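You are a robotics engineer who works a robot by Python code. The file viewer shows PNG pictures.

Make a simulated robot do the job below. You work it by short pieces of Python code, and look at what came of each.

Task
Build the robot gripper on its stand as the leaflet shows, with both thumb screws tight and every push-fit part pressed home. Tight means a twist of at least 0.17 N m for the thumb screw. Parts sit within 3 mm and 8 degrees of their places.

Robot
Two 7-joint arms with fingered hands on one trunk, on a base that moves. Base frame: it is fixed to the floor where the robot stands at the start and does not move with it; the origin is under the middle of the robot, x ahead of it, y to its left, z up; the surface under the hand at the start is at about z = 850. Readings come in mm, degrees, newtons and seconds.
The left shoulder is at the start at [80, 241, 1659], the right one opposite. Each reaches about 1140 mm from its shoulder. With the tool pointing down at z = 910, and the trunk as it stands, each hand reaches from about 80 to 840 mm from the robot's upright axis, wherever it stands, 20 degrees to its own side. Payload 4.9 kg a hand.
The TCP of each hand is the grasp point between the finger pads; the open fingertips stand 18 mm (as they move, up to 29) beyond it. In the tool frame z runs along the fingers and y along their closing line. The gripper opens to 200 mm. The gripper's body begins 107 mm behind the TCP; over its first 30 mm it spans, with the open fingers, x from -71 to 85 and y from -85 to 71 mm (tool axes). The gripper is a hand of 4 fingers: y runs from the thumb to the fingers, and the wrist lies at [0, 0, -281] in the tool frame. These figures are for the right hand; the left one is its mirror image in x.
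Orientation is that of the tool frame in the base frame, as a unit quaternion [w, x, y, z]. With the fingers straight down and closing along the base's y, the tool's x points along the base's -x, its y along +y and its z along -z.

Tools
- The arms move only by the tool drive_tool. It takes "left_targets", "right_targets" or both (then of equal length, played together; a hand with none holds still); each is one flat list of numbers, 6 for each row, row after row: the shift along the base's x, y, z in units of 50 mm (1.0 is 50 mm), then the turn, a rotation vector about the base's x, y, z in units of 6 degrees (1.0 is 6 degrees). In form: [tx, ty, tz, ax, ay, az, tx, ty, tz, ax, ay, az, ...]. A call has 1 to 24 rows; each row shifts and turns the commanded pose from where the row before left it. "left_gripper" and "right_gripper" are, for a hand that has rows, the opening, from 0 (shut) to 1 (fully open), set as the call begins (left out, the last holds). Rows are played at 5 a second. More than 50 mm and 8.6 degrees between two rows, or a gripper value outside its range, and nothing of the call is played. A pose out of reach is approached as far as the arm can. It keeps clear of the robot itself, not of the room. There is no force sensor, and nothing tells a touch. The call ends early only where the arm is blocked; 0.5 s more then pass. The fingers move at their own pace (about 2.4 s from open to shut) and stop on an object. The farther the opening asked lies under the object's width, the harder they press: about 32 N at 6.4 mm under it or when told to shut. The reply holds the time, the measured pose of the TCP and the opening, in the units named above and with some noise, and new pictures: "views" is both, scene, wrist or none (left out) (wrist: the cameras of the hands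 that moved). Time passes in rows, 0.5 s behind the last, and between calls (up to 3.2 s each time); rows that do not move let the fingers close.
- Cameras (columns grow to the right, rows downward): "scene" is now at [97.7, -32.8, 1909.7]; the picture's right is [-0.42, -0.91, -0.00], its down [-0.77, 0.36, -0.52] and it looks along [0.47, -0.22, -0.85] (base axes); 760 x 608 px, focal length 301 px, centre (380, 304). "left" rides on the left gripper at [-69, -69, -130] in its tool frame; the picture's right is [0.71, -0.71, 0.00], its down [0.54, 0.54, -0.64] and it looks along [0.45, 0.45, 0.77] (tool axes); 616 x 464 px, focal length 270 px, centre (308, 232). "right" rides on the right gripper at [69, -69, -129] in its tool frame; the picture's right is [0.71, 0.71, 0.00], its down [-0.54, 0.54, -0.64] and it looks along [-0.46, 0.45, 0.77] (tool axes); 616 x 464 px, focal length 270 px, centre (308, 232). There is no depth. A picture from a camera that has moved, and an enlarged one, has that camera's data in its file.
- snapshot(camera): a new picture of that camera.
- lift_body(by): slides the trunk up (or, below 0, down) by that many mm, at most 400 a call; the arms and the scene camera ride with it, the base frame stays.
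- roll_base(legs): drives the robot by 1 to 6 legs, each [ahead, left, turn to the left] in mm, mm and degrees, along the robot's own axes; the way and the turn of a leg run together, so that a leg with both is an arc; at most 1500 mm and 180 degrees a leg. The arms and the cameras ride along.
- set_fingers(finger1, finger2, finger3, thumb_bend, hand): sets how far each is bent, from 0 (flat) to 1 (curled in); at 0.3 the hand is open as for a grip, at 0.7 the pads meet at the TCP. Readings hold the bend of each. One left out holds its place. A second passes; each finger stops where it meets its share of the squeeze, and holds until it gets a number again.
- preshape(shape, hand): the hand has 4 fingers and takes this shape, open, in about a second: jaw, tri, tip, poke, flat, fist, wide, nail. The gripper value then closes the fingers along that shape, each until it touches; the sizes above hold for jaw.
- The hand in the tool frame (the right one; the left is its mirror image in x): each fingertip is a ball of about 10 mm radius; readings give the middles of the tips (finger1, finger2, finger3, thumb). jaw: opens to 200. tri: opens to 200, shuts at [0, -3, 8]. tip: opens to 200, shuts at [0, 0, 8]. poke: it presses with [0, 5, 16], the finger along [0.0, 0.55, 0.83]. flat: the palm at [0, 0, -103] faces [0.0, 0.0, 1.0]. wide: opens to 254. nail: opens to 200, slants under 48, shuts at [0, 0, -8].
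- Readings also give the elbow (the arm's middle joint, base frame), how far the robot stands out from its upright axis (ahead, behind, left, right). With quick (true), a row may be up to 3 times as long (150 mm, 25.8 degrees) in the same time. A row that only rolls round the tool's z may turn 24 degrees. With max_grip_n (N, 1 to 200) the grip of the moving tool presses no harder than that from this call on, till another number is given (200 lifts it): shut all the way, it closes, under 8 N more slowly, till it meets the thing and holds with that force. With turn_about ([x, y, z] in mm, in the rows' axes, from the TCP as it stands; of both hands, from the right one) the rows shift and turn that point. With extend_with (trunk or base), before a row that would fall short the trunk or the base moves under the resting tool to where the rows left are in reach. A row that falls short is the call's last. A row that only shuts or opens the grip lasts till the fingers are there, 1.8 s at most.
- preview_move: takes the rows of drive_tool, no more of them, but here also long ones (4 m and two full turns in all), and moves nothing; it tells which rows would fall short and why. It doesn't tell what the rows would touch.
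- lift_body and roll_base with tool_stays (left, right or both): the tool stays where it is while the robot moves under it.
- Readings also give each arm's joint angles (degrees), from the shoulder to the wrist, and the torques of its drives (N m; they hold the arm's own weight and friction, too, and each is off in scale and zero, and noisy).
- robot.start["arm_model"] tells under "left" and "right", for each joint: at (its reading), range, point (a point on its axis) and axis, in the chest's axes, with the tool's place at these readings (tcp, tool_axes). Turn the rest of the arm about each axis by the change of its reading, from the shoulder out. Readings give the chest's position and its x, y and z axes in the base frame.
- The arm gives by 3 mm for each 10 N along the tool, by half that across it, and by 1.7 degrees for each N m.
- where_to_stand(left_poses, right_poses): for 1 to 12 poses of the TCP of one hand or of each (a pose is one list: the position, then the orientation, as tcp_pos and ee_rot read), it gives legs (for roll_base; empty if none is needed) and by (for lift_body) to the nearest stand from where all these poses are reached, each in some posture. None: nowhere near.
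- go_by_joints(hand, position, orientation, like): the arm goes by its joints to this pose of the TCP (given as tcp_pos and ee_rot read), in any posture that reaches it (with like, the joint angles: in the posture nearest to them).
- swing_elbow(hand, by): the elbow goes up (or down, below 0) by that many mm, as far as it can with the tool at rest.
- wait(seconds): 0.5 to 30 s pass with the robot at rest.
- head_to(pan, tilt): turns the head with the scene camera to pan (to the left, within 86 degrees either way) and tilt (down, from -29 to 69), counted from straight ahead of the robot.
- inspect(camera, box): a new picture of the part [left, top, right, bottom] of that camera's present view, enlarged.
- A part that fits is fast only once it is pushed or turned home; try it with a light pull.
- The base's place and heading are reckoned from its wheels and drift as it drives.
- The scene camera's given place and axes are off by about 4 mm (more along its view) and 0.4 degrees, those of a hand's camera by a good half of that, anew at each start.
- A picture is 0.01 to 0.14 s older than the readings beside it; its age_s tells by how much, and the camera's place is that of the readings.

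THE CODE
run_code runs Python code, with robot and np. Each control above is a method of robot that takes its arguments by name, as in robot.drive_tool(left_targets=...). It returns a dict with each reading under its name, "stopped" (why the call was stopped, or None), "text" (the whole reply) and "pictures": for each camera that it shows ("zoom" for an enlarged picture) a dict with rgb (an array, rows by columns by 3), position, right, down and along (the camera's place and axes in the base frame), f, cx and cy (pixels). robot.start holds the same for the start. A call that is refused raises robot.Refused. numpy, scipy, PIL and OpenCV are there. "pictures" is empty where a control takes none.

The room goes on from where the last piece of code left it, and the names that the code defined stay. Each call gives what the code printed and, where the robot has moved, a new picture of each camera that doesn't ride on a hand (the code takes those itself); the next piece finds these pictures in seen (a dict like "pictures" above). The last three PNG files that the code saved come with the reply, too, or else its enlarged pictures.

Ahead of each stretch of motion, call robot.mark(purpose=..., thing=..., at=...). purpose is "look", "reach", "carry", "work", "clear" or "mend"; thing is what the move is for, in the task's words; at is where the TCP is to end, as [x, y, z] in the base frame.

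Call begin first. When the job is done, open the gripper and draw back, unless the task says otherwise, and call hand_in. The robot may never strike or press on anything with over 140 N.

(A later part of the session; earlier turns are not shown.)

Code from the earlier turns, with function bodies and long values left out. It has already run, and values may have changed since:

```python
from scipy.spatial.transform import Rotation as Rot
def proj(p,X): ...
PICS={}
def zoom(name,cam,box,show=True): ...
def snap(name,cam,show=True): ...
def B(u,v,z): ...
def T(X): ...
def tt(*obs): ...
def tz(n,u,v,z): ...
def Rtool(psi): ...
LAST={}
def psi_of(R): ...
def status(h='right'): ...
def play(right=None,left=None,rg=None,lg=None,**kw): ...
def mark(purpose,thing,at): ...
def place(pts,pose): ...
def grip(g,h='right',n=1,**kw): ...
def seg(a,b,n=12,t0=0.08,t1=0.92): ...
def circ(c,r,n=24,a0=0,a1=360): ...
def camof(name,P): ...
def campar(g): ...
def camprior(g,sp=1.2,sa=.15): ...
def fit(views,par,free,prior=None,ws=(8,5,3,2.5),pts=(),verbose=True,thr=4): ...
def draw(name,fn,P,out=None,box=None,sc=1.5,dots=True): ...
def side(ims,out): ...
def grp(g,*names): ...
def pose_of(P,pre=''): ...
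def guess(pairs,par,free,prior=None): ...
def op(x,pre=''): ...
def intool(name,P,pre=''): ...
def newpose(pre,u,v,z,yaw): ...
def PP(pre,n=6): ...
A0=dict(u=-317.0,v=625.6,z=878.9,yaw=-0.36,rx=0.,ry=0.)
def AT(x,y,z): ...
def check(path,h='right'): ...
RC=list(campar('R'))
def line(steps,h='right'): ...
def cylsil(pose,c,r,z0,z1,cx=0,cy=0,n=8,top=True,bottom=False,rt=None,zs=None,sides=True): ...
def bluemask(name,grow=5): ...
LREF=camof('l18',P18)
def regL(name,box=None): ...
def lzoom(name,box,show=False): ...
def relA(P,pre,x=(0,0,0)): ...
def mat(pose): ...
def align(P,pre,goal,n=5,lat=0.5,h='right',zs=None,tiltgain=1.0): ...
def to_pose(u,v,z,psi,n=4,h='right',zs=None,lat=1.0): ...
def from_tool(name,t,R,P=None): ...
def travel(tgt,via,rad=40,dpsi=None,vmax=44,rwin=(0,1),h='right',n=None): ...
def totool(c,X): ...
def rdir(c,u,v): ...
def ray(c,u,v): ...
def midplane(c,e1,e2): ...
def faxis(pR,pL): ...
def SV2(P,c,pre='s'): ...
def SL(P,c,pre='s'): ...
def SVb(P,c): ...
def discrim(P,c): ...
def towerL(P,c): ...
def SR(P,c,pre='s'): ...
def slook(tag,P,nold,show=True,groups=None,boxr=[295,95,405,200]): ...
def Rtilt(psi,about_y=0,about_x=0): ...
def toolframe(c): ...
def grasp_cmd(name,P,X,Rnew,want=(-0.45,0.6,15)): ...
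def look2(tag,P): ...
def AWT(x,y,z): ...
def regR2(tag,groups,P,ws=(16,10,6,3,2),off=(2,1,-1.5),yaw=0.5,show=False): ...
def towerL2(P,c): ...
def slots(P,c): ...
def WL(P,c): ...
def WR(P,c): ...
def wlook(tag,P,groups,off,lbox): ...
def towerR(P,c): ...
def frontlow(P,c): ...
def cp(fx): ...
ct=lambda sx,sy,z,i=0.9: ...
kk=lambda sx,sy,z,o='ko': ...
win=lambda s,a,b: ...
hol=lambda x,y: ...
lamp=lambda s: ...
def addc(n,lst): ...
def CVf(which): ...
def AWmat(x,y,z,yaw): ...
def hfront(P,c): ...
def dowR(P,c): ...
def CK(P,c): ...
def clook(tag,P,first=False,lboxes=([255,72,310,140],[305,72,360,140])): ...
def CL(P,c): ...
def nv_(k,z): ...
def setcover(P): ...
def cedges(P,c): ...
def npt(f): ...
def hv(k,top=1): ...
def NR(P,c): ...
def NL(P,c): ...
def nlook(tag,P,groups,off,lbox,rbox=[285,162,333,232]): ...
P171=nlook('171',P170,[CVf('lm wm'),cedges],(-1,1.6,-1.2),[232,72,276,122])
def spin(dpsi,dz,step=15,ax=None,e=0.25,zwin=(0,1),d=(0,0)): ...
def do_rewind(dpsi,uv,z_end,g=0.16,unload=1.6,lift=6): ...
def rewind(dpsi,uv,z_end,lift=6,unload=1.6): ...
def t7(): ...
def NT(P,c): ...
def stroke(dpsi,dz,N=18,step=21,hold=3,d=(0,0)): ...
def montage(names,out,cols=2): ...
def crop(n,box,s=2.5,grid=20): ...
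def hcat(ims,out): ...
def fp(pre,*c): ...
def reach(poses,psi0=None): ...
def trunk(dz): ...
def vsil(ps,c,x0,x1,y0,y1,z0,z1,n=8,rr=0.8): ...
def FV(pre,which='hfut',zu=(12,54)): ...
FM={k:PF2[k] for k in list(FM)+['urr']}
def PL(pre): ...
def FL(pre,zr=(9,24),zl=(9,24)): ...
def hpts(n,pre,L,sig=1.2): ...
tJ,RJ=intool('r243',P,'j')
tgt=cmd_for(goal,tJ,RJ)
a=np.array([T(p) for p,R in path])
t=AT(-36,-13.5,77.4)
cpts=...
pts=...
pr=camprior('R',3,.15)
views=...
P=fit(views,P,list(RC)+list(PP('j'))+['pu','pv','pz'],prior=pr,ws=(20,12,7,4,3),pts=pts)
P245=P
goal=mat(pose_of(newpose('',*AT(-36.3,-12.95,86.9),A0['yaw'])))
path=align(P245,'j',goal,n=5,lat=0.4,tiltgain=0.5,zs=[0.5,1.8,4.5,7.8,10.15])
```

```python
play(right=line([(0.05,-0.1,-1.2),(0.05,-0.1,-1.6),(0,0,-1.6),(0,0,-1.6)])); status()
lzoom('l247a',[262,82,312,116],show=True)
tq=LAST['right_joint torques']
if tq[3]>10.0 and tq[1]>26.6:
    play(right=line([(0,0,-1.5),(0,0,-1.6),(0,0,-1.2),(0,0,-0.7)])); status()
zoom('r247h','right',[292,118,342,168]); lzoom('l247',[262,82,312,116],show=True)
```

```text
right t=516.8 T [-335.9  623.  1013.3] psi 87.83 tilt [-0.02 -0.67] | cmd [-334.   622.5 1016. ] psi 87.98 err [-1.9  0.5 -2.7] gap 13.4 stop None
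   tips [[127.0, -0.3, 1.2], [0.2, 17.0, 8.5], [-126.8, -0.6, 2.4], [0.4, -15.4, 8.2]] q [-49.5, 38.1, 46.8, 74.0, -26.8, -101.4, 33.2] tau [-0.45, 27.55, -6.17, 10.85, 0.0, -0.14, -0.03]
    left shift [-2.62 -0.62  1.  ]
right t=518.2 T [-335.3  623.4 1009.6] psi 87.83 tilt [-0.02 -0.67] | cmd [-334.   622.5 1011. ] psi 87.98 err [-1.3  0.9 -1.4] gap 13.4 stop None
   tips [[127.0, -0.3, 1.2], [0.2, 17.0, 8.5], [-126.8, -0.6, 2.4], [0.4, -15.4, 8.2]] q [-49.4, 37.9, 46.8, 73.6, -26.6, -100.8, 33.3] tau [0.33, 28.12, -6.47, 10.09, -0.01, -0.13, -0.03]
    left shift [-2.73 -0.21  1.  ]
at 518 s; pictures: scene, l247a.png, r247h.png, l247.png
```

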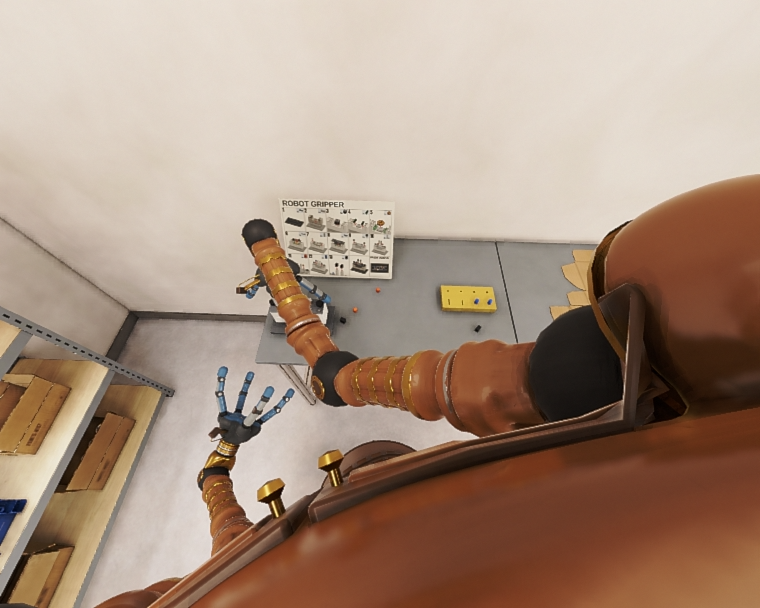

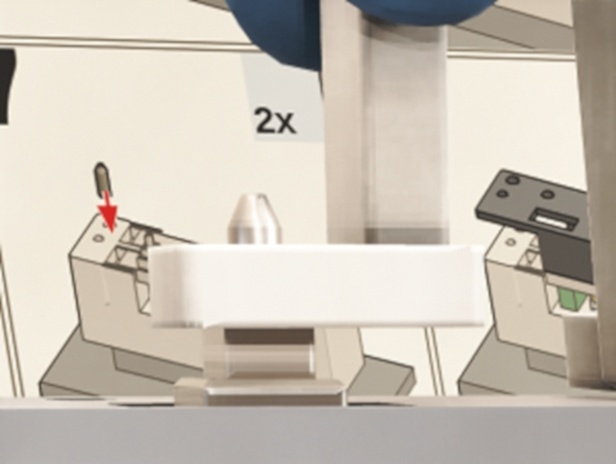

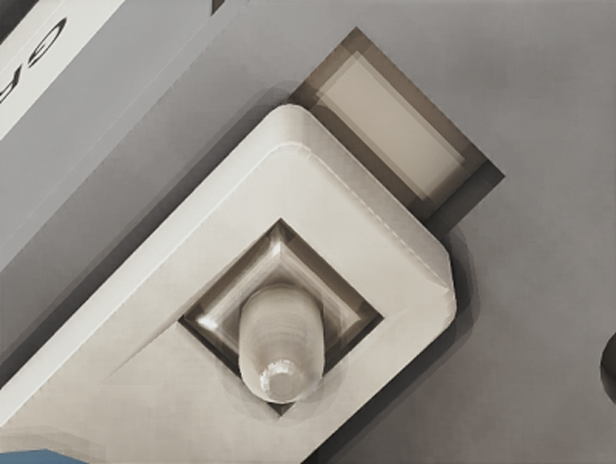

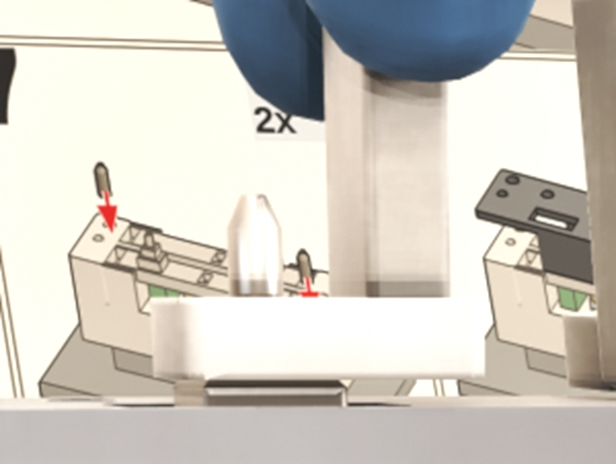

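```python
lzoom('l248',[372,148,404,184],show=True); zoom('s248','scene',[335,282,390,326])
for n in['r219','r205','r224']: print(n,T(np.array(PICS[n]['position'])).round(1))
print(tz('r224',153,120,856),tz('r205',307,51,860))
```

```text
left shift [-2.74 -0.21  1.  ]
r219 [-337.1  638.7 1112.6]
r205 [-139.6  623.8 1133.9]
r224 [-299.9  599.7 1142.1]
[-132.2  671.2  856. ] [-169.8  625.2  860. ]
at 518 s; pictures: l248.png, s248.png
```

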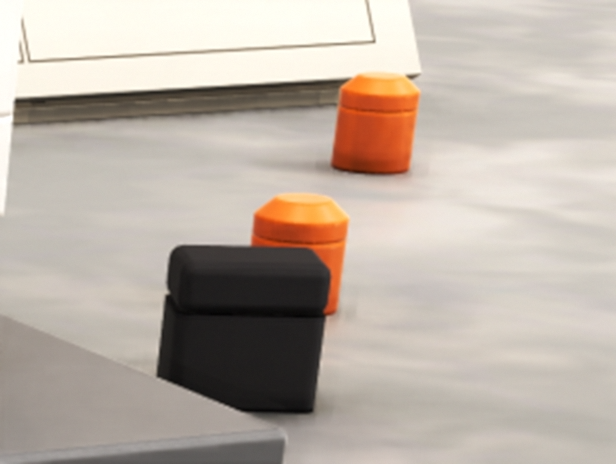

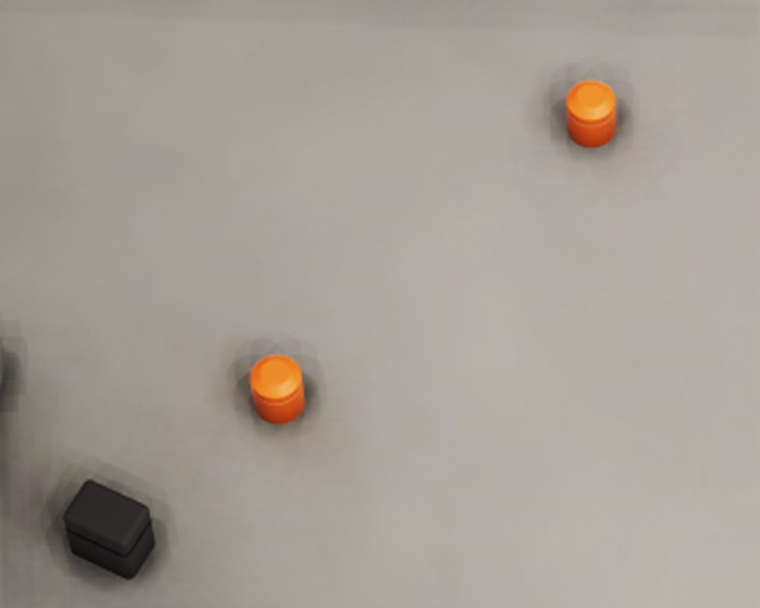

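```python
print('capA top',tt(('l248',301,200),('s248',276,372))); print('capB top',tt(('l248',380,77),('s248',591,96)))
c=PICS['l248']; 
def scale(n,X): 
    c=PICS[n]; return c['f']/(np.array(c['along'])@(X-np.array(c['position'])))
for nm,(u,v) in(('A',(-133,671)),('B',(-50,765))):
    for z in(846.7,858,862,866): print(nm,z,proj(c,B(u,v,z)).round(0),proj(PICS['s248'],B(u,v,z)).round(0))
    print(scale('l248',B(u,v,855)),scale('s248',B(u,v,855)))
print([tt(('l248',a,b),('s248',c_,d)) for a,b,c_,d in [(176,247,66,517),(310,250,126,547)]])
print(scale('l248',B(-172,623,860)))
hcat([crop('r219',(540,270,616,400),4),crop('r205',(280,25,335,80),8,10)],'c4')
```

```text
capA top (array([-131.4,  671.8,  861.6]), array([1.47, 1.47]))
capB top (array([-48.5, 765.8, 861. ]), array([2.07, 2.07]))
A 846.7 [274. 296.] [277. 406.]
A 858 [283. 221.] [274. 385.]
A 862 [287. 194.] [273. 378.]
A 866 [290. 167.] [272. 371.]
6.623396239248625 3.6452507403270342
B 846.7 [354. 153.] [591. 132.]
B 858 [363.  90.] [590. 110.]
B 862 [366.  67.] [590. 102.]
B 866 [370.  44.] [590.  94.]
5.514709576220104 3.4987615462586907
[(array([-184.4,  623.5,  867. ]), array([0.26, 0.26])), (array([-168.1,  615.7,  866.7]), array([0.88, 0.88]))]
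7.398008463838844
at 518 s; pictures: c4.png
```

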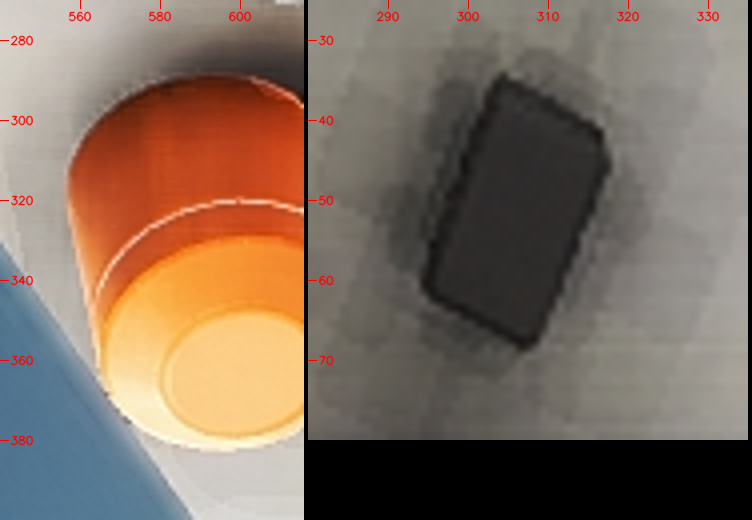

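```python
montage(['l123','r123z','l128','l131','l133','r136'],'m250')
```

```text
at 518 s; pictures: m250.png
```

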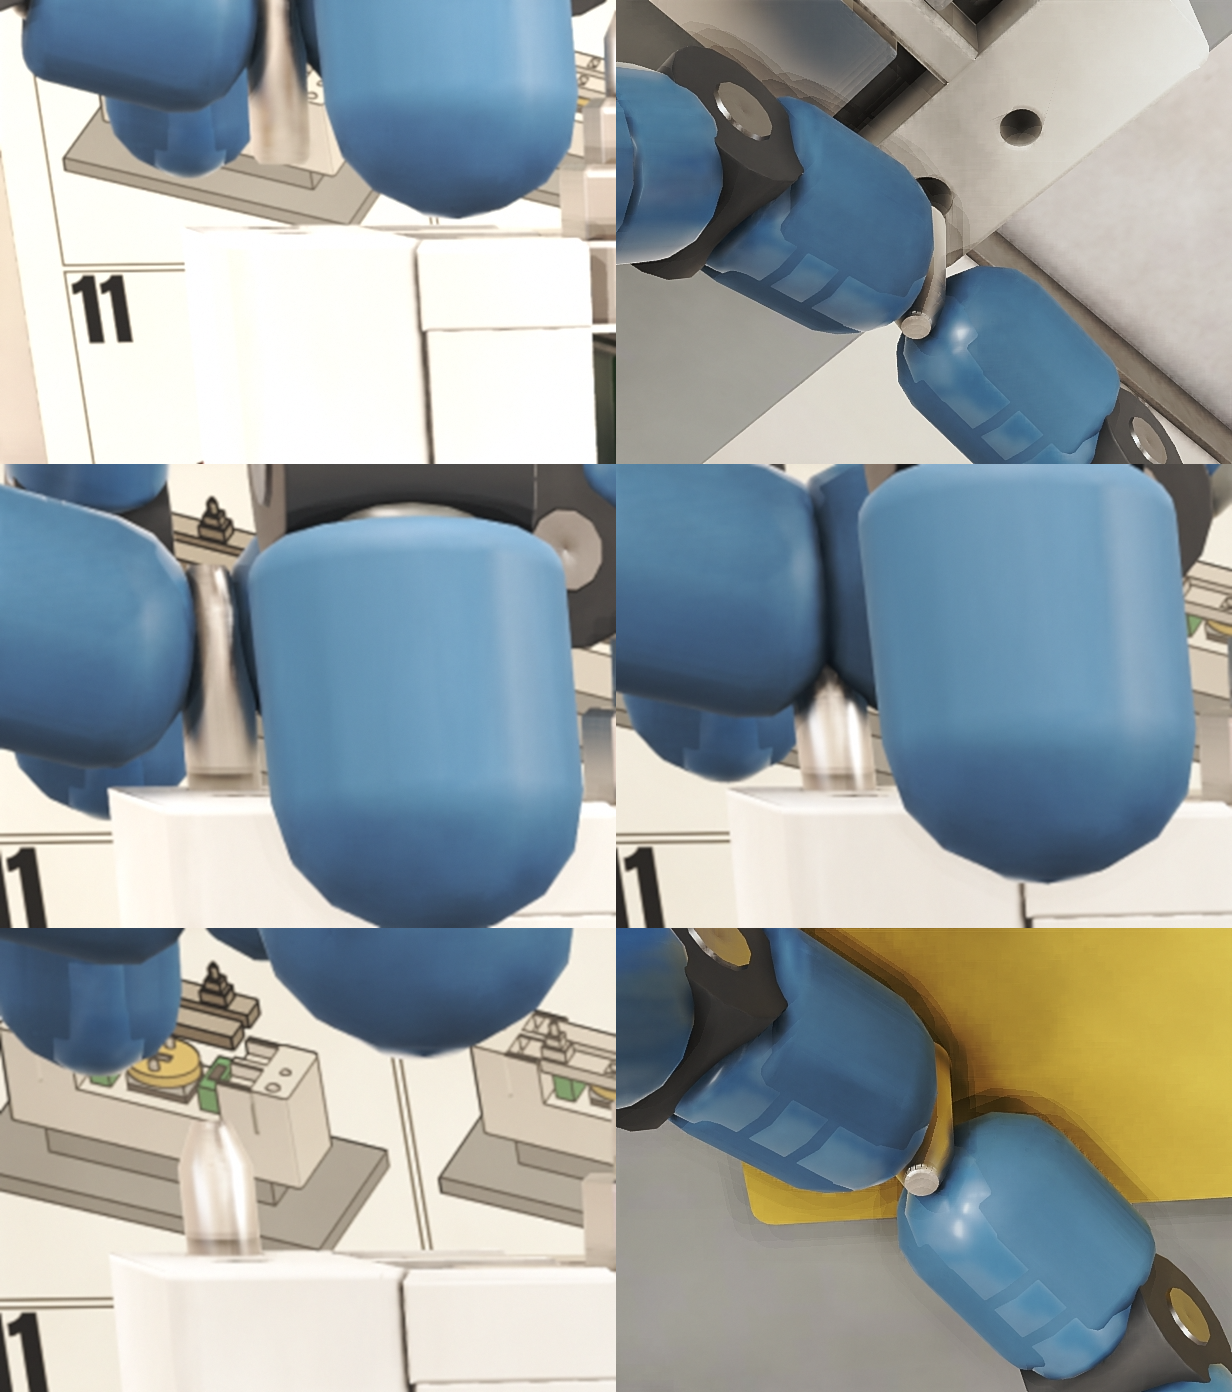

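```python
play(right=line([(0,0,-0.5),(0,0,-0.3)])); status()
mark('clear','finger',(-334,622.5,1066))
play(right=line([(0,0,0.6),(0,0,0.3),(0,0,0)]),rg=0.145); status()
lzoom('l251',[240,40,380,135],show=True); zoom('r251','right',[255,105,375,285])
```

```text
right t=518.7 T [-335.4  623.6 1009.6] psi 87.83 tilt [-0.02 -0.67] | cmd [-334.   622.5 1010.2] psi 87.98 err [-1.4  1.1 -0.6] gap 13.4 stop None
   tips [[127.0, -0.3, 1.2], [0.2, 17.0, 8.5], [-126.8, -0.6, 2.4], [0.4, -15.4, 8.2]] q [-49.4, 37.9, 46.8, 73.6, -26.6, -100.8, 33.3] tau [-0.17, 28.13, -6.21, 10.25, -0.01, -0.24, -0.05]
right t=520.6 T [-335.3  623.5 1009.5] psi 87.83 tilt [-0.02 -0.67] | cmd [-334.   622.5 1011.1] psi 87.98 err [-1.3  1.  -1.6] gap 28.1 stop None
   tips [[144.9, -0.1, -11.8], [0.1, 24.2, 8.4], [-140.2, -0.4, -7.5], [0.2, -24.0, 8.6]] q [-49.4, 37.9, 46.8, 73.6, -26.6, -100.8, 33.3] tau [0.07, 27.91, -6.2, 10.32, -0.1, -0.23, 0.01]
    left shift [-2.89 -0.16  1.  ]
at 521 s; pictures: scene, l251.png, r251.png
```

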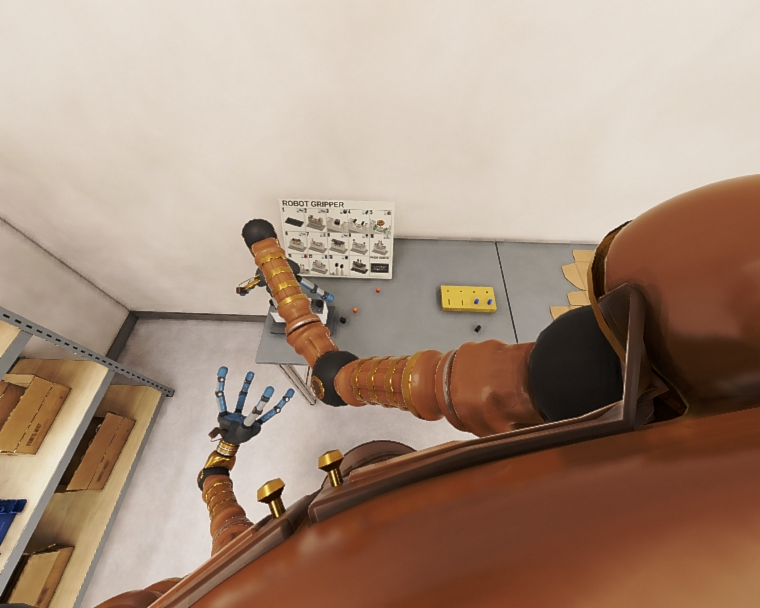

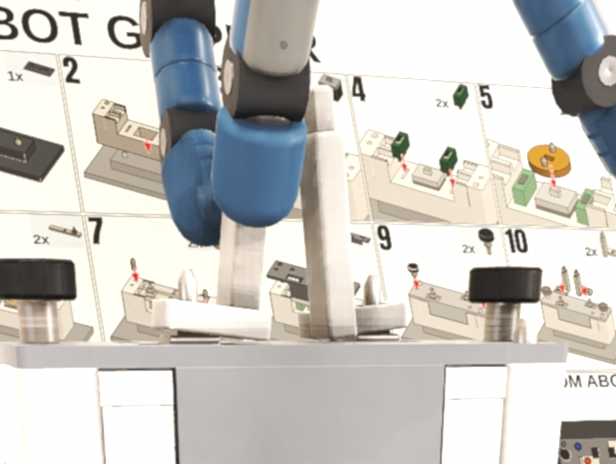

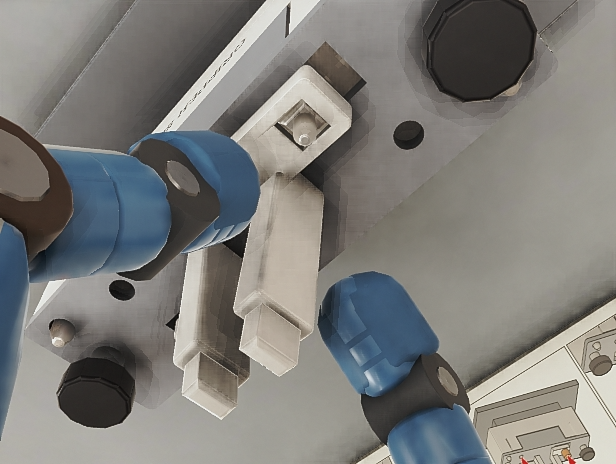

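```python
L0=zoom('_l0','left',[262,105,362,180],show=False); print({k:(np.array(v).round(3) if k!='rgb' else None) for k,v in LREF.items() if k in('position','along','cx','cy','f')},L0['position'])
trunk(55)
path=travel((B(-131.4,671.8,905),Rtool(20)),via=[(-250,640,1064),(-150,667,1035),(-132,671.5,975)],rad=35,vmax=36,rwin=(0.05,0.62)); check(path); print(np.array([np.r_[T(p),psi_of(R)] for p,R in path]).round(0))
zoom('l252','left',[225,60,400,240])
```

```text
{'position': array([411.882, 307.214, 965.169]), 'along': array([ 0.61 , -0.666, -0.43 ]), 'f': np.float64(1665.5), 'cx': np.float64(283.4), 'cy': np.float64(783.3)} [408.9 308.3 967.6]
right t=521.9 T [-336.7  624.7 1062.6] psi 87.83 tilt [-0.02 -0.67] | cmd [-334.   622.5 1066.1] psi 87.98 err [-2.7  2.2 -3.5] gap 28.1 stop None
   tips [[145.9, 0.2, -13.2], [0.1, 24.2, 8.4], [-145.8, 0.1, -13.5], [0.2, -24.0, 8.6]] q [-50.0, 38.3, 48.0, 73.7, -27.4, -100.6, 32.9] tau [-0.42, 27.38, -6.12, 10.34, -0.04, -0.26, -0.07]
rows 17 q end [-49.  29.  71.  74. -28. -85.  81.] min margin [ 53.  86.  76.  58. 134.  12.  91.] max step 5.8 leaf 35.1
[[-329.  624. 1066.   88.]
 [-318.  626. 1066.   83.]
 [-302.  629. 1065.   75.]
 [-280.  634. 1065.   67.]
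 [-258.  639. 1062.   60.]
 [-235.  644. 1058.   52.]
 [-213.  650. 1053.   44.]
 [-192.  656. 1047.   36.]
 [-170.  662. 1040.   28.]
 [-152.  666. 1026.   21.]
 [-141.  669. 1006.   20.]
 [-136.  671.  983.   20.]
 [-133.  671.  960.   20.]
 [-132.  672.  938.   20.]
 [-132.  672.  922.   20.]
 [-131.  672.  911.   20.]
 [-131.  672.  905.   20.]]
at 522 s; pictures: scene, l252.png
```

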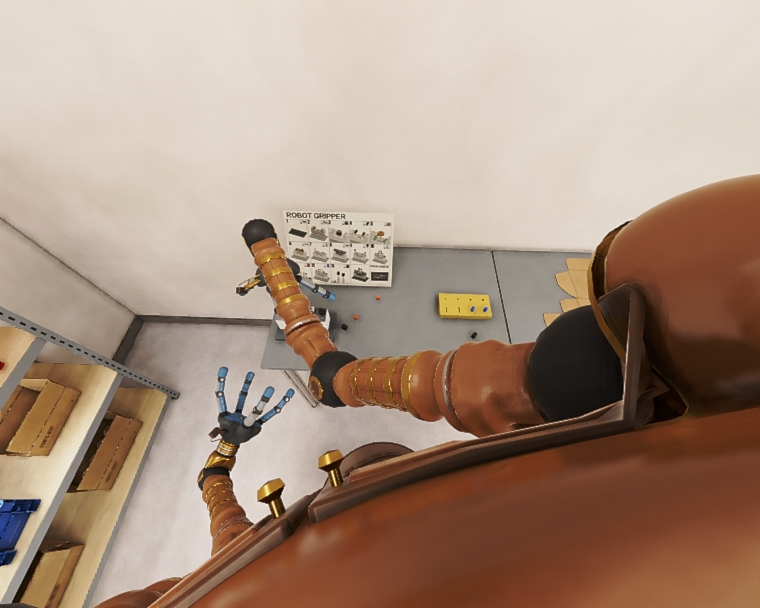

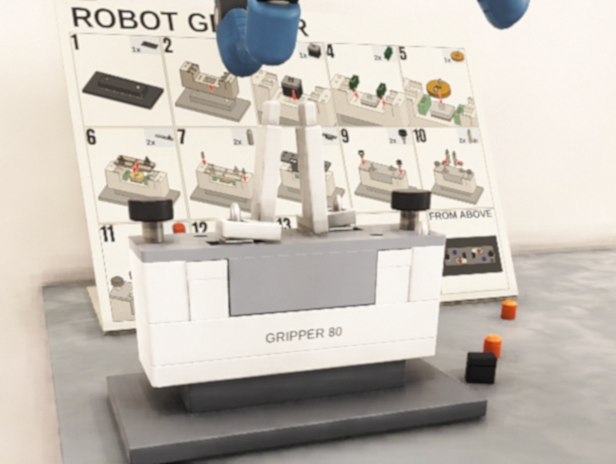

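```python
mark('reach','cap',(-131.4,671.8,870.5)); play(right=path); status()
snap('r253','right'); zoom('r253z','right',[280,130,340,200]); zoom('l253','left',[345,120,420,210])
```

```text
right t=525.7 T [-133.6  673.1  903.7] psi 19.78 tilt [ 0.15 -0.06] | cmd [-131.4  671.8  905. ] psi 20.00 err [-2.2  1.3 -1.3] gap 28.1 stop None
   tips [[145.9, 0.2, -13.2], [0.1, 24.2, 8.4], [-145.8, 0.1, -13.5], [0.2, -24.0, 8.6]] q [-49.2, 28.5, 69.7, 73.9, -26.7, -85.0, 81.7] tau [-0.38, 19.56, -6.27, 10.58, -0.02, -0.07, 0.01]
at 526 s; pictures: scene, r253.png, r253z.png, l253.png
```

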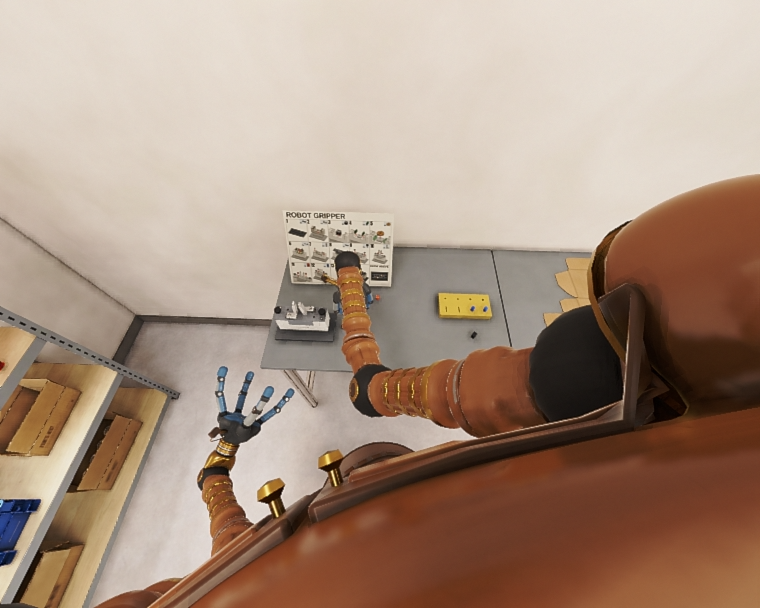

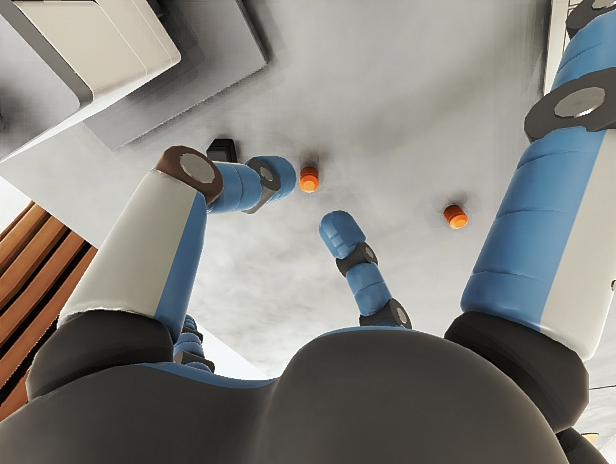

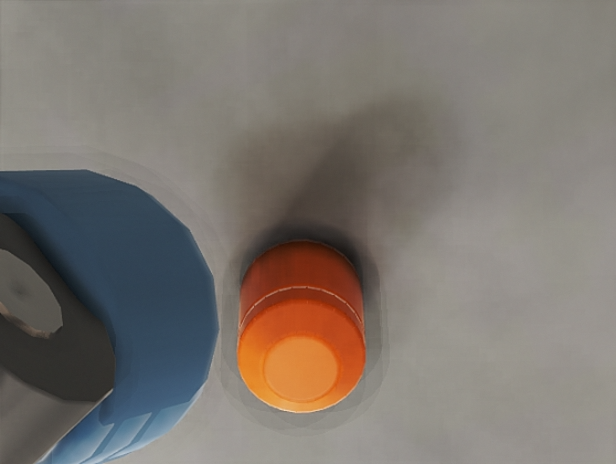

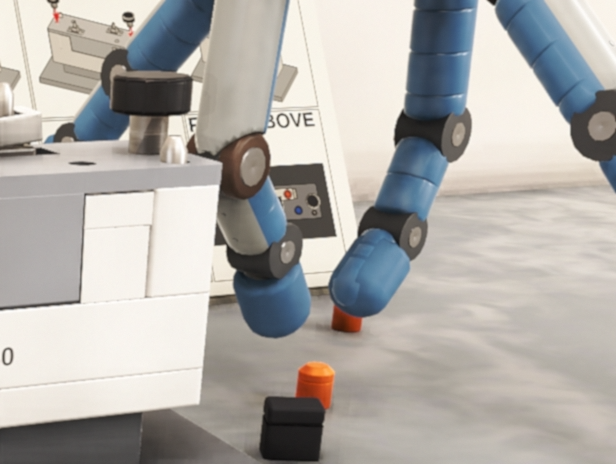

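```python
def arc(ps,c,r,z,near=True,half=70,n=9):
    o=place((0,0,0),ps); R=(place(np.eye(3),ps)-o).T; cl=R.T@(np.array(c['position'])-o); a=np.degrees(np.arctan2(cl[1],cl[0]))+(0 if near else 180)
    return place(circ((0,0,z),r,n,a-half,a+half),ps)
def OV(pre,which='bgstv'):
    def f(P,c):
        ps=pose_of(P,pre); out=[]
        if 'b' in which: out.append(arc(ps,c,P['or'],0.1))
        if 'g' in which: out.append(arc(ps,c,P['or'],P['og']))
        if 's' in which: out+=[arc(ps,c,P['or'],P['os'],False,80,11),arc(ps,c,P['or'],P['os'],True,50,7)]
        if 't' in which: out.append(place(circ((0,0,P['oh']),P['ot'],14),ps))
        if 'v' in which: out+=cylsil(ps,c,P['or'],1.5,P['os']-1,n=5,top=False)
        return out
    return f
OM=dict(zip(['or','og','os','oh','ot'],[7.0,10.5,13.,16.,4.]))
P=dict(OM); P.update(newpose('a',-131.4,671.8,846.7,0)); bluemask('r253z',3)
P=guess([('r253z',301.5,367,lambda P:place((0,0,P['oh']),pose_of(P,'a')))],P,['au','av'])
P=fit([('r253z',OV('a','bstv'))],P,['au','av','or','os','oh','ot'],ws=(8,5,3)); side([draw('r253z',OV('a'),P,sc=1.3)],'a253'); P253=P
X=place((0,0,10),pose_of(P,'a')); print(totool(PICS['r253z'],X).round(2)); print(grasp_cmd('r253z',P,X,Rtool(20),want=(-0.2,0.2,13.3)))
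```

```text
guess {'au': -132.9, 'av': 673.65} rms 0.00
au=-132.70(0.07), av=673.54(0.04), or=6.96(0.03), os=13.59(0.14), oh=16.24(0.17), ot=3.93(0.04)
    ['r253z 51/51 med 0.44']
[-1.54  1.54 47.38]
[-129.57707446  671.02147657  870.96888395]
at 526 s; pictures: a253.png
```

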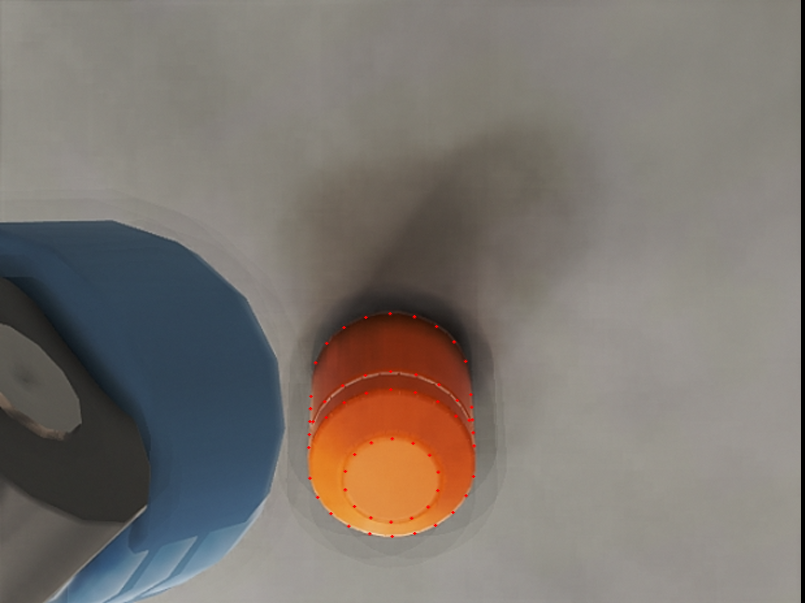

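```python
OM={k:P253[k] for k in OM}
play(right=to_pose(-129.7,671.1,871.6,20,n=6,lat=0.5)); status()
zoom('r254','right',[280,165,340,235],show=False); bluemask('r254',3)
P=fit([('r254',OV('a','bstv'))],P253,['au','av','az'],prior={'az':(846.7,1.5)},ws=(20,12,6,3)); side([draw('r254',OV('a'),P,sc=1.3)],'a254'); P254=P
print(totool(PICS['r254'],place((0,0,10),pose_of(P,'a'))).round(2)); zoom('l254','left',[345,140,420,210])
```

```text
right t=527.1 T [-131.6  671.1  869.7] psi 19.78 tilt [ 0.15 -0.06] | cmd [-129.7  671.1  871.6] psi 20.00 err [-1.9 -0.  -1.9] gap 28.1 stop None
   tips [[145.9, 0.2, -13.2], [0.2, 23.6, 8.0], [-145.8, 0.1, -13.5], [0.2, -24.0, 8.6]] q [-47.2, 29.1, 70.5, 68.3, -27.8, -80.0, 81.6] tau [-0.52, 20.07, -5.76, 9.52, 0.08, -0.31, 0.01]
au=-132.13(0.20), av=673.52(0.10), az=846.47(0.32)
    ['r254 50/51 med 0.47']
[-1.020e+00 -1.000e-02  1.376e+01]
at 527 s; pictures: scene, a254.png, l254.png
```

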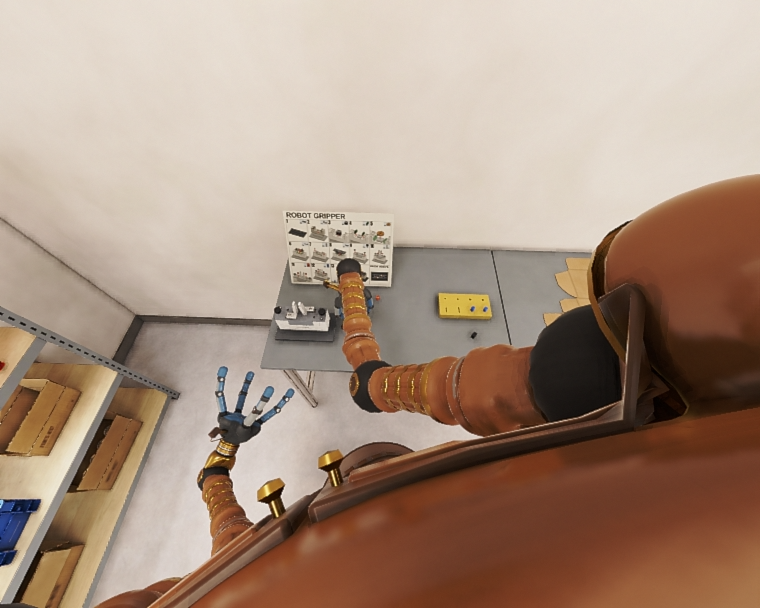

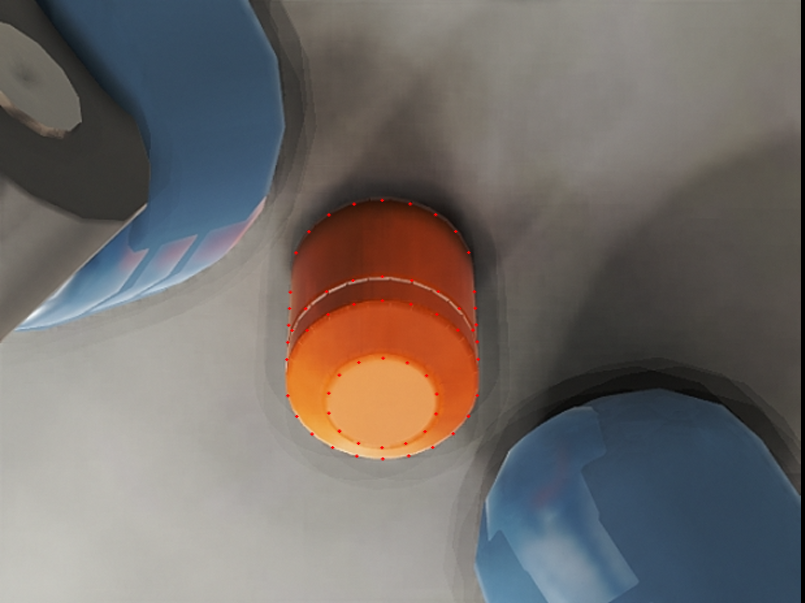

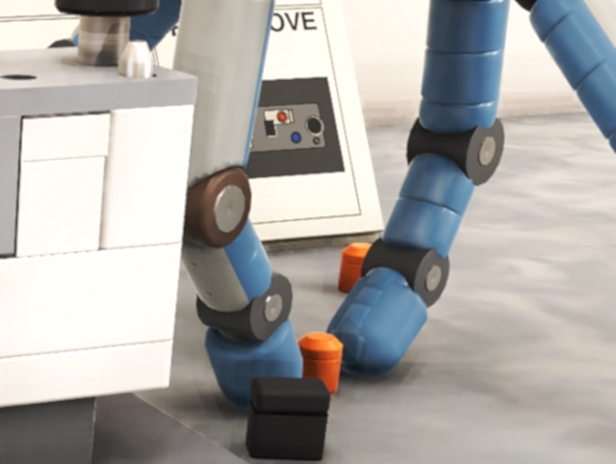

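```python
grip(0,n=3,max_grip_n=8); status()
zoom('r255','right',[280,165,340,235])
mark('carry','cap',(-280.5,638,1003))
play(right=line([(0,0,3),(0,0,7),(0,0,8),(0,0,4)])); status()
zoom('r256','right',[280,165,340,235]); zoom('l256','left',[355,140,410,195])
```

```text
right t=529.0 T [-131.6  671.3  869.2] psi 19.78 tilt [ 0.15 -0.06] | cmd [-129.7  671.1  871.6] psi 20.00 err [-1.9  0.2 -2.4] gap 10.1 stop None
   tips [[125.1, -0.2, 1.7], [-0.6, 12.5, 8.0], [-125.6, 0.4, 1.7], [-0.1, -15.6, 7.9]] q [-47.1, 29.1, 70.5, 68.2, -27.8, -79.9, 81.6] tau [-0.06, 20.47, -6.14, 9.87, -0.14, -0.15, -0.03]
right t=530.1 T [-132.   672.3  892.5] psi 19.78 tilt [ 0.15 -0.06] | cmd [-129.7  671.1  893.6] psi 20.00 err [-2.3  1.2 -1.1] gap 10.1 stop None
   tips [[116.6, 0.2, 6.7], [-0.6, 12.5, 8.0], [-116.1, -0.7, 6.3], [-0.1, -15.6, 7.9]] q [-48.8, 28.9, 70.6, 72.2, -27.3, -83.2, 81.2] tau [0.56, 20.42, -6.46, 9.89, -0.22, -0.16, -0.04]
at 530 s; pictures: scene, r255.png, r256.png, l256.png
```

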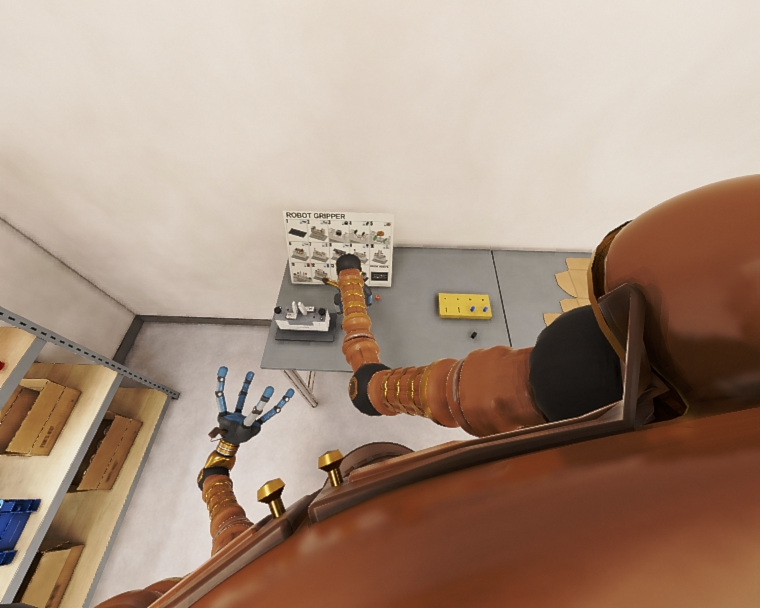

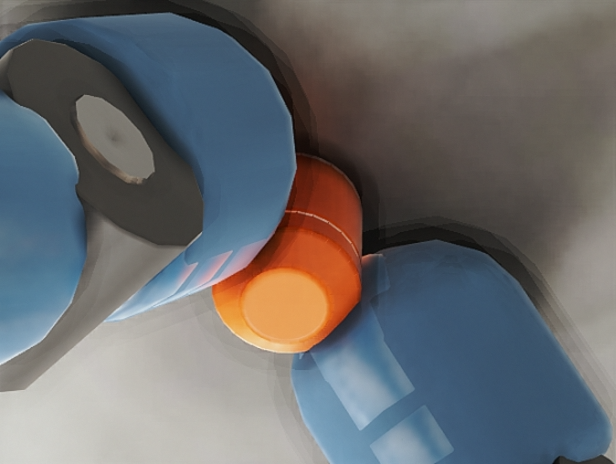

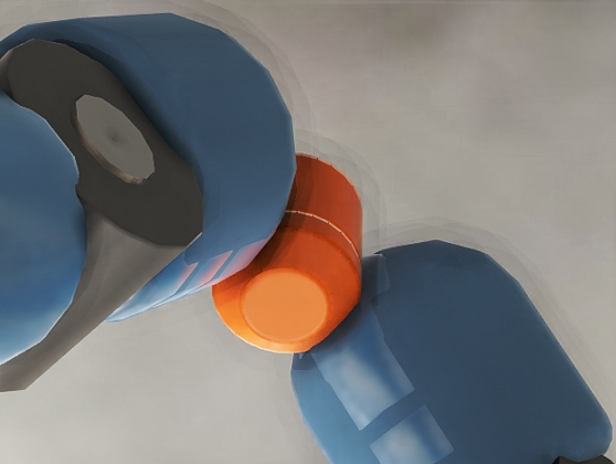

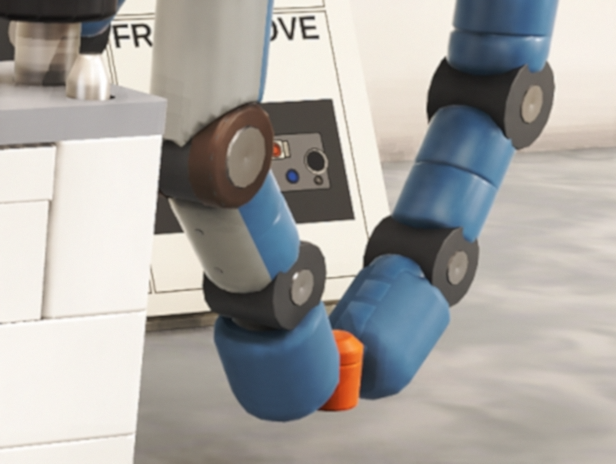

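```python
bluemask('r256',3); P=dict(P254); P['az']+=23
P=guess([('r256',285,305,lambda P:place((0,0,P['oh']),pose_of(P,'a')))],P,['au','av'])
P=fit([('r256',OV('a','bgstv'))],P,['au','av','az','arx','ary'],prior={'az':(P['az'],1),'arx':(0,3),'ary':(0,3)},ws=(8,5,3)); tO,RO=intool('r256',P,'a'); print(tO.round(2),RO[:,2].round(3))
LREF_old=dict(LREF); lref_old=PICS['lref']
def asL(name,box):
    p=zoom(name,'left',box,show=False)
    for kk in('position','right','down','along'): p[kk]=np.array(LREF_old[kk]).copy()
    p['position']=p['position']+np.array([0,0,55.]); return p
asL('l257a',[255,115,315,160]); asL('l257b',[310,115,370,160]); asL('l257c',[262,135,362,210]); grp('L2','l257a','l257b','l257c')
def LC(P,c):
    ps=pose_of(P,'c'); t=P['ct']; out=[seg((-84,-P['cw'],t-.15),(84,-P['cw'],t-.15),24),seg((-84,-P['cw'],0),(-47,-P['cw'],0),6),seg((47,-P['cw'],0),(84,-P['cw'],0),6),circ((50,-13.54,t),P['hr'],12),circ((-50,13.54,t),P['hr'],12)]
    out+=[seg((s*P['kl'],-27.8,-3),(s*P['kl'],-27.8,-29),8) for s in(1,-1)]+[seg((-40,-27.8,-31.5),(40,-27.8,-31.5),12)]
    return [place(x,ps) for x in out]+[y for s in(1,-1) for y in cylsil(pose_of(newpose('',*AT(s*79,0,74.5),0)),c,5.9,1.5,8,n=5,top=False)+cylsil(pose_of(newpose('',*AT(s*79,0,74.5),0)),c,12.1,13,21,n=5,top=False)]
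Q=setcover(P171); Q.update(campar('L2')); pr=camprior('L2',1.5,.2)
Q=fit([(n,LC) for n in('l257a','l257b','l257c')],Q,list(campar('L2')),prior=pr,ws=(12,8,5,3))
side([draw('l257a',LC,Q,sc=1),draw('l257b',LC,Q,sc=1)],'a257'); side([draw('l257c',LC,Q,sc=1),draw('r256',OV('a'),P,sc=1)],'b257')
```

```text
guess {'au': -132.94, 'av': 671.1} rms 0.00
au=-132.03(0.30), av=671.45(0.11), az=869.83(0.43), arx=1.34(0.28), ary=-3.12(0.51)
    ['r256 39/60 med 0.52']
[-1.21 -0.1  23.42] [-0.003 -0.057 -0.998]
L2_x=0.11(0.85), L2_y=-1.34(0.42), L2_z=-4.37(0.49), L2_a=-0.27(0.05), L2_b=-0.56(0.06), L2_c=-0.02(0.11)
    ['l257a 34/128 med 0.37', 'l257b 49/128 med 0.42', 'l257c 101/128 med 0.62']
at 530 s; pictures: a257.png, b257.png
```

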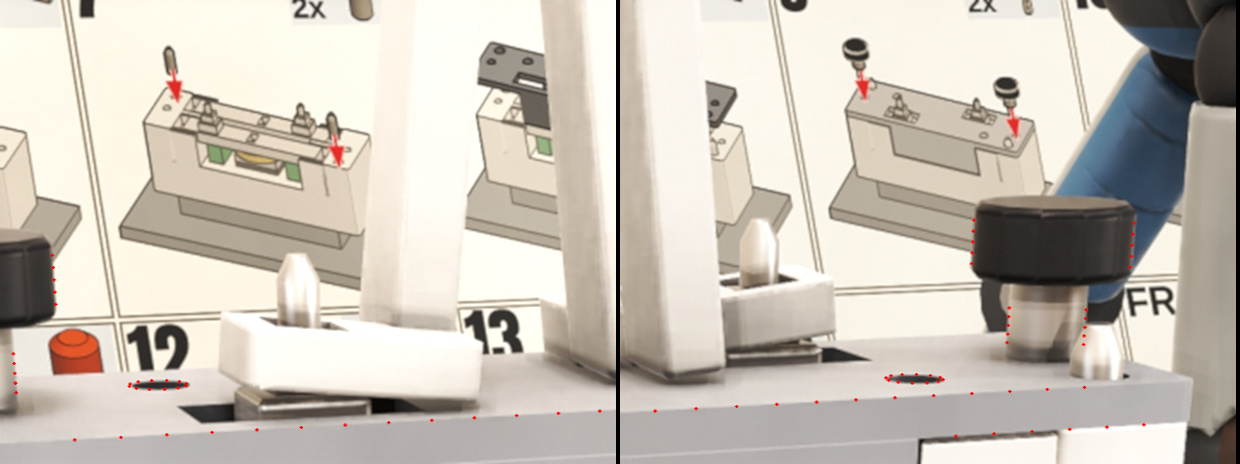

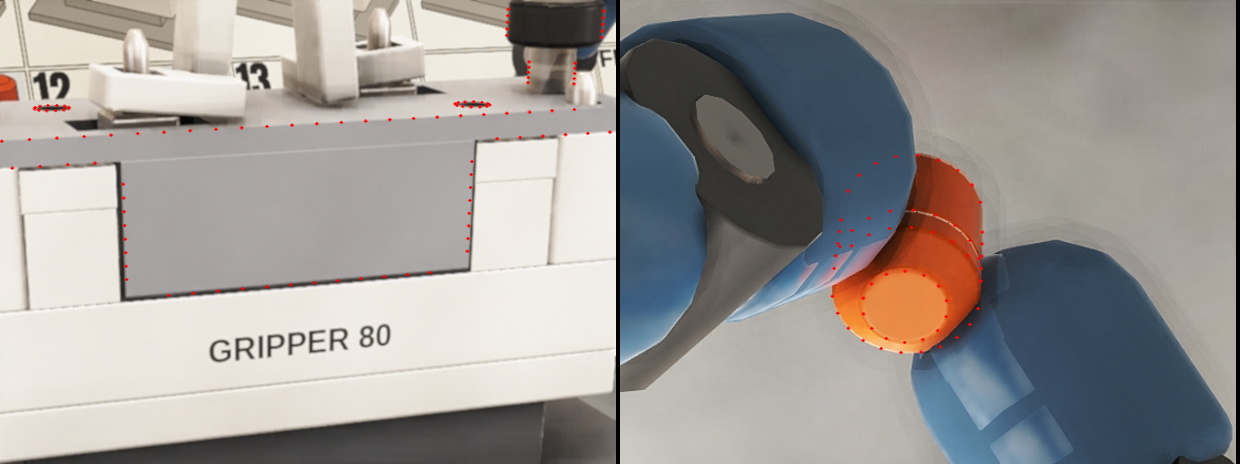

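```python
cq=camof('l257c',Q); LREF={k:np.array(cq[k]).copy() for k in('position','right','down','along')}
PICS['lref']=dict(PICS['l257c']); PICS['lref'].pop('grp',None); PICS['lref'].update({k:v.copy() for k,v in LREF.items()})
def lzoom(name,box,show=False):
    r_=zoom('_l','left',[262,135,362,210],show=False); s=regL('_l',(200,315,400,370))
    p=zoom(name,'left',box,show); k=r_['f']/p['f']
    for kk in('position','right','down','along'): p[kk]=LREF[kk].copy()
    p['cx']+=s[0]/k; p['cy']+=s[1]/k; print('    left shift',s); return p
def upright_cmd(xyzT,t,R,psi,gain=0.6):
    """hand pose that puts the held round part's origin at xyzT, leaning the hand against part of its tilt"""
    R0=Rtool(psi); ax=R0@R[:,2]; rv=np.cross(ax,[0,0,1.])*gain; Rn=Rot.from_rotvec(rv).as_matrix()@R0
    return B(*xyzT)-Rn@t,Rn
tgt=upright_cmd(AWT(36,14.05,99.5)+[0.3,0,0],tO,RO,118); print(T(tgt[0]))
path=travel(tgt,via=[(-132,671,985),(-170,665,1062),(-275,640,1066),(-281,638.5,1040)],rad=30,vmax=34,rwin=(0.2,0.8)); check(path); print(np.array([np.r_[T(p),psi_of(R)] for p,R in path]).round(0))
```

```text
[-281.90413139  638.34309254 1001.80101135]
rows 22 q end [-43.  33.  42.  71. -21. -97.   3.] min margin [ 56.  91.  76.  59. 137.   8.  91.] max step 7.6 leaf 31.6
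[[-130.  671.  898.   20.]
 [-130.  671.  905.   20.]
 [-130.  671.  916.   20.]
 [-131.  671.  930.   20.]
 [-131.  671.  948.   21.]
 [-132.  671.  967.   27.]
 [-136.  670.  986.   35.]
 [-142.  669. 1004.   44.]
 [-150.  668. 1021.   52.]
 [-158.  667. 1038.   61.]
 [-171.  664. 1052.   69.]
 [-188.  661. 1060.   77.]
 [-206.  656. 1063.   86.]
 [-224.  652. 1064.   94.]
 [-243.  648. 1065.  103.]
 [-261.  643. 1064.  111.]
 [-277.  640. 1056.  117.]
 [-280.  639. 1038.  118.]
 [-281.  639. 1024.  118.]
 [-282.  638. 1013.  118.]
 [-282.  638. 1006.  118.]
 [-282.  638. 1002.  118.]]
at 530 s; pictures: none, as the robot has not moved
```

```python
play(right=path); status()
snap('r258','right'); zoom('r258z','right',[275,150,345,235]); lzoom('l258',[315,110,365,155],show=True)
```

```text
right t=534.9 T [-283.8  640.  1000.3] psi 117.48 tilt [ 1.   -1.76] | cmd [-281.9  638.3 1001.8] psi 118.00 err [-1.9  1.7 -1.5] gap 10.2 stop None
   tips [[116.6, 0.2, 6.7], [-0.6, 12.5, 8.0], [-116.1, -0.7, 6.3], [-0.1, -15.6, 7.9]] q [-43.2, 32.1, 41.9, 70.8, -20.8, -97.3, 3.3] tau [-0.15, 26.27, -4.69, 11.29, -0.08, -0.23, -0.08]
    left shift [ 0.64 -0.84  1.  ]
at 535 s; pictures: scene, r258.png, r258z.png, l258.png
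```

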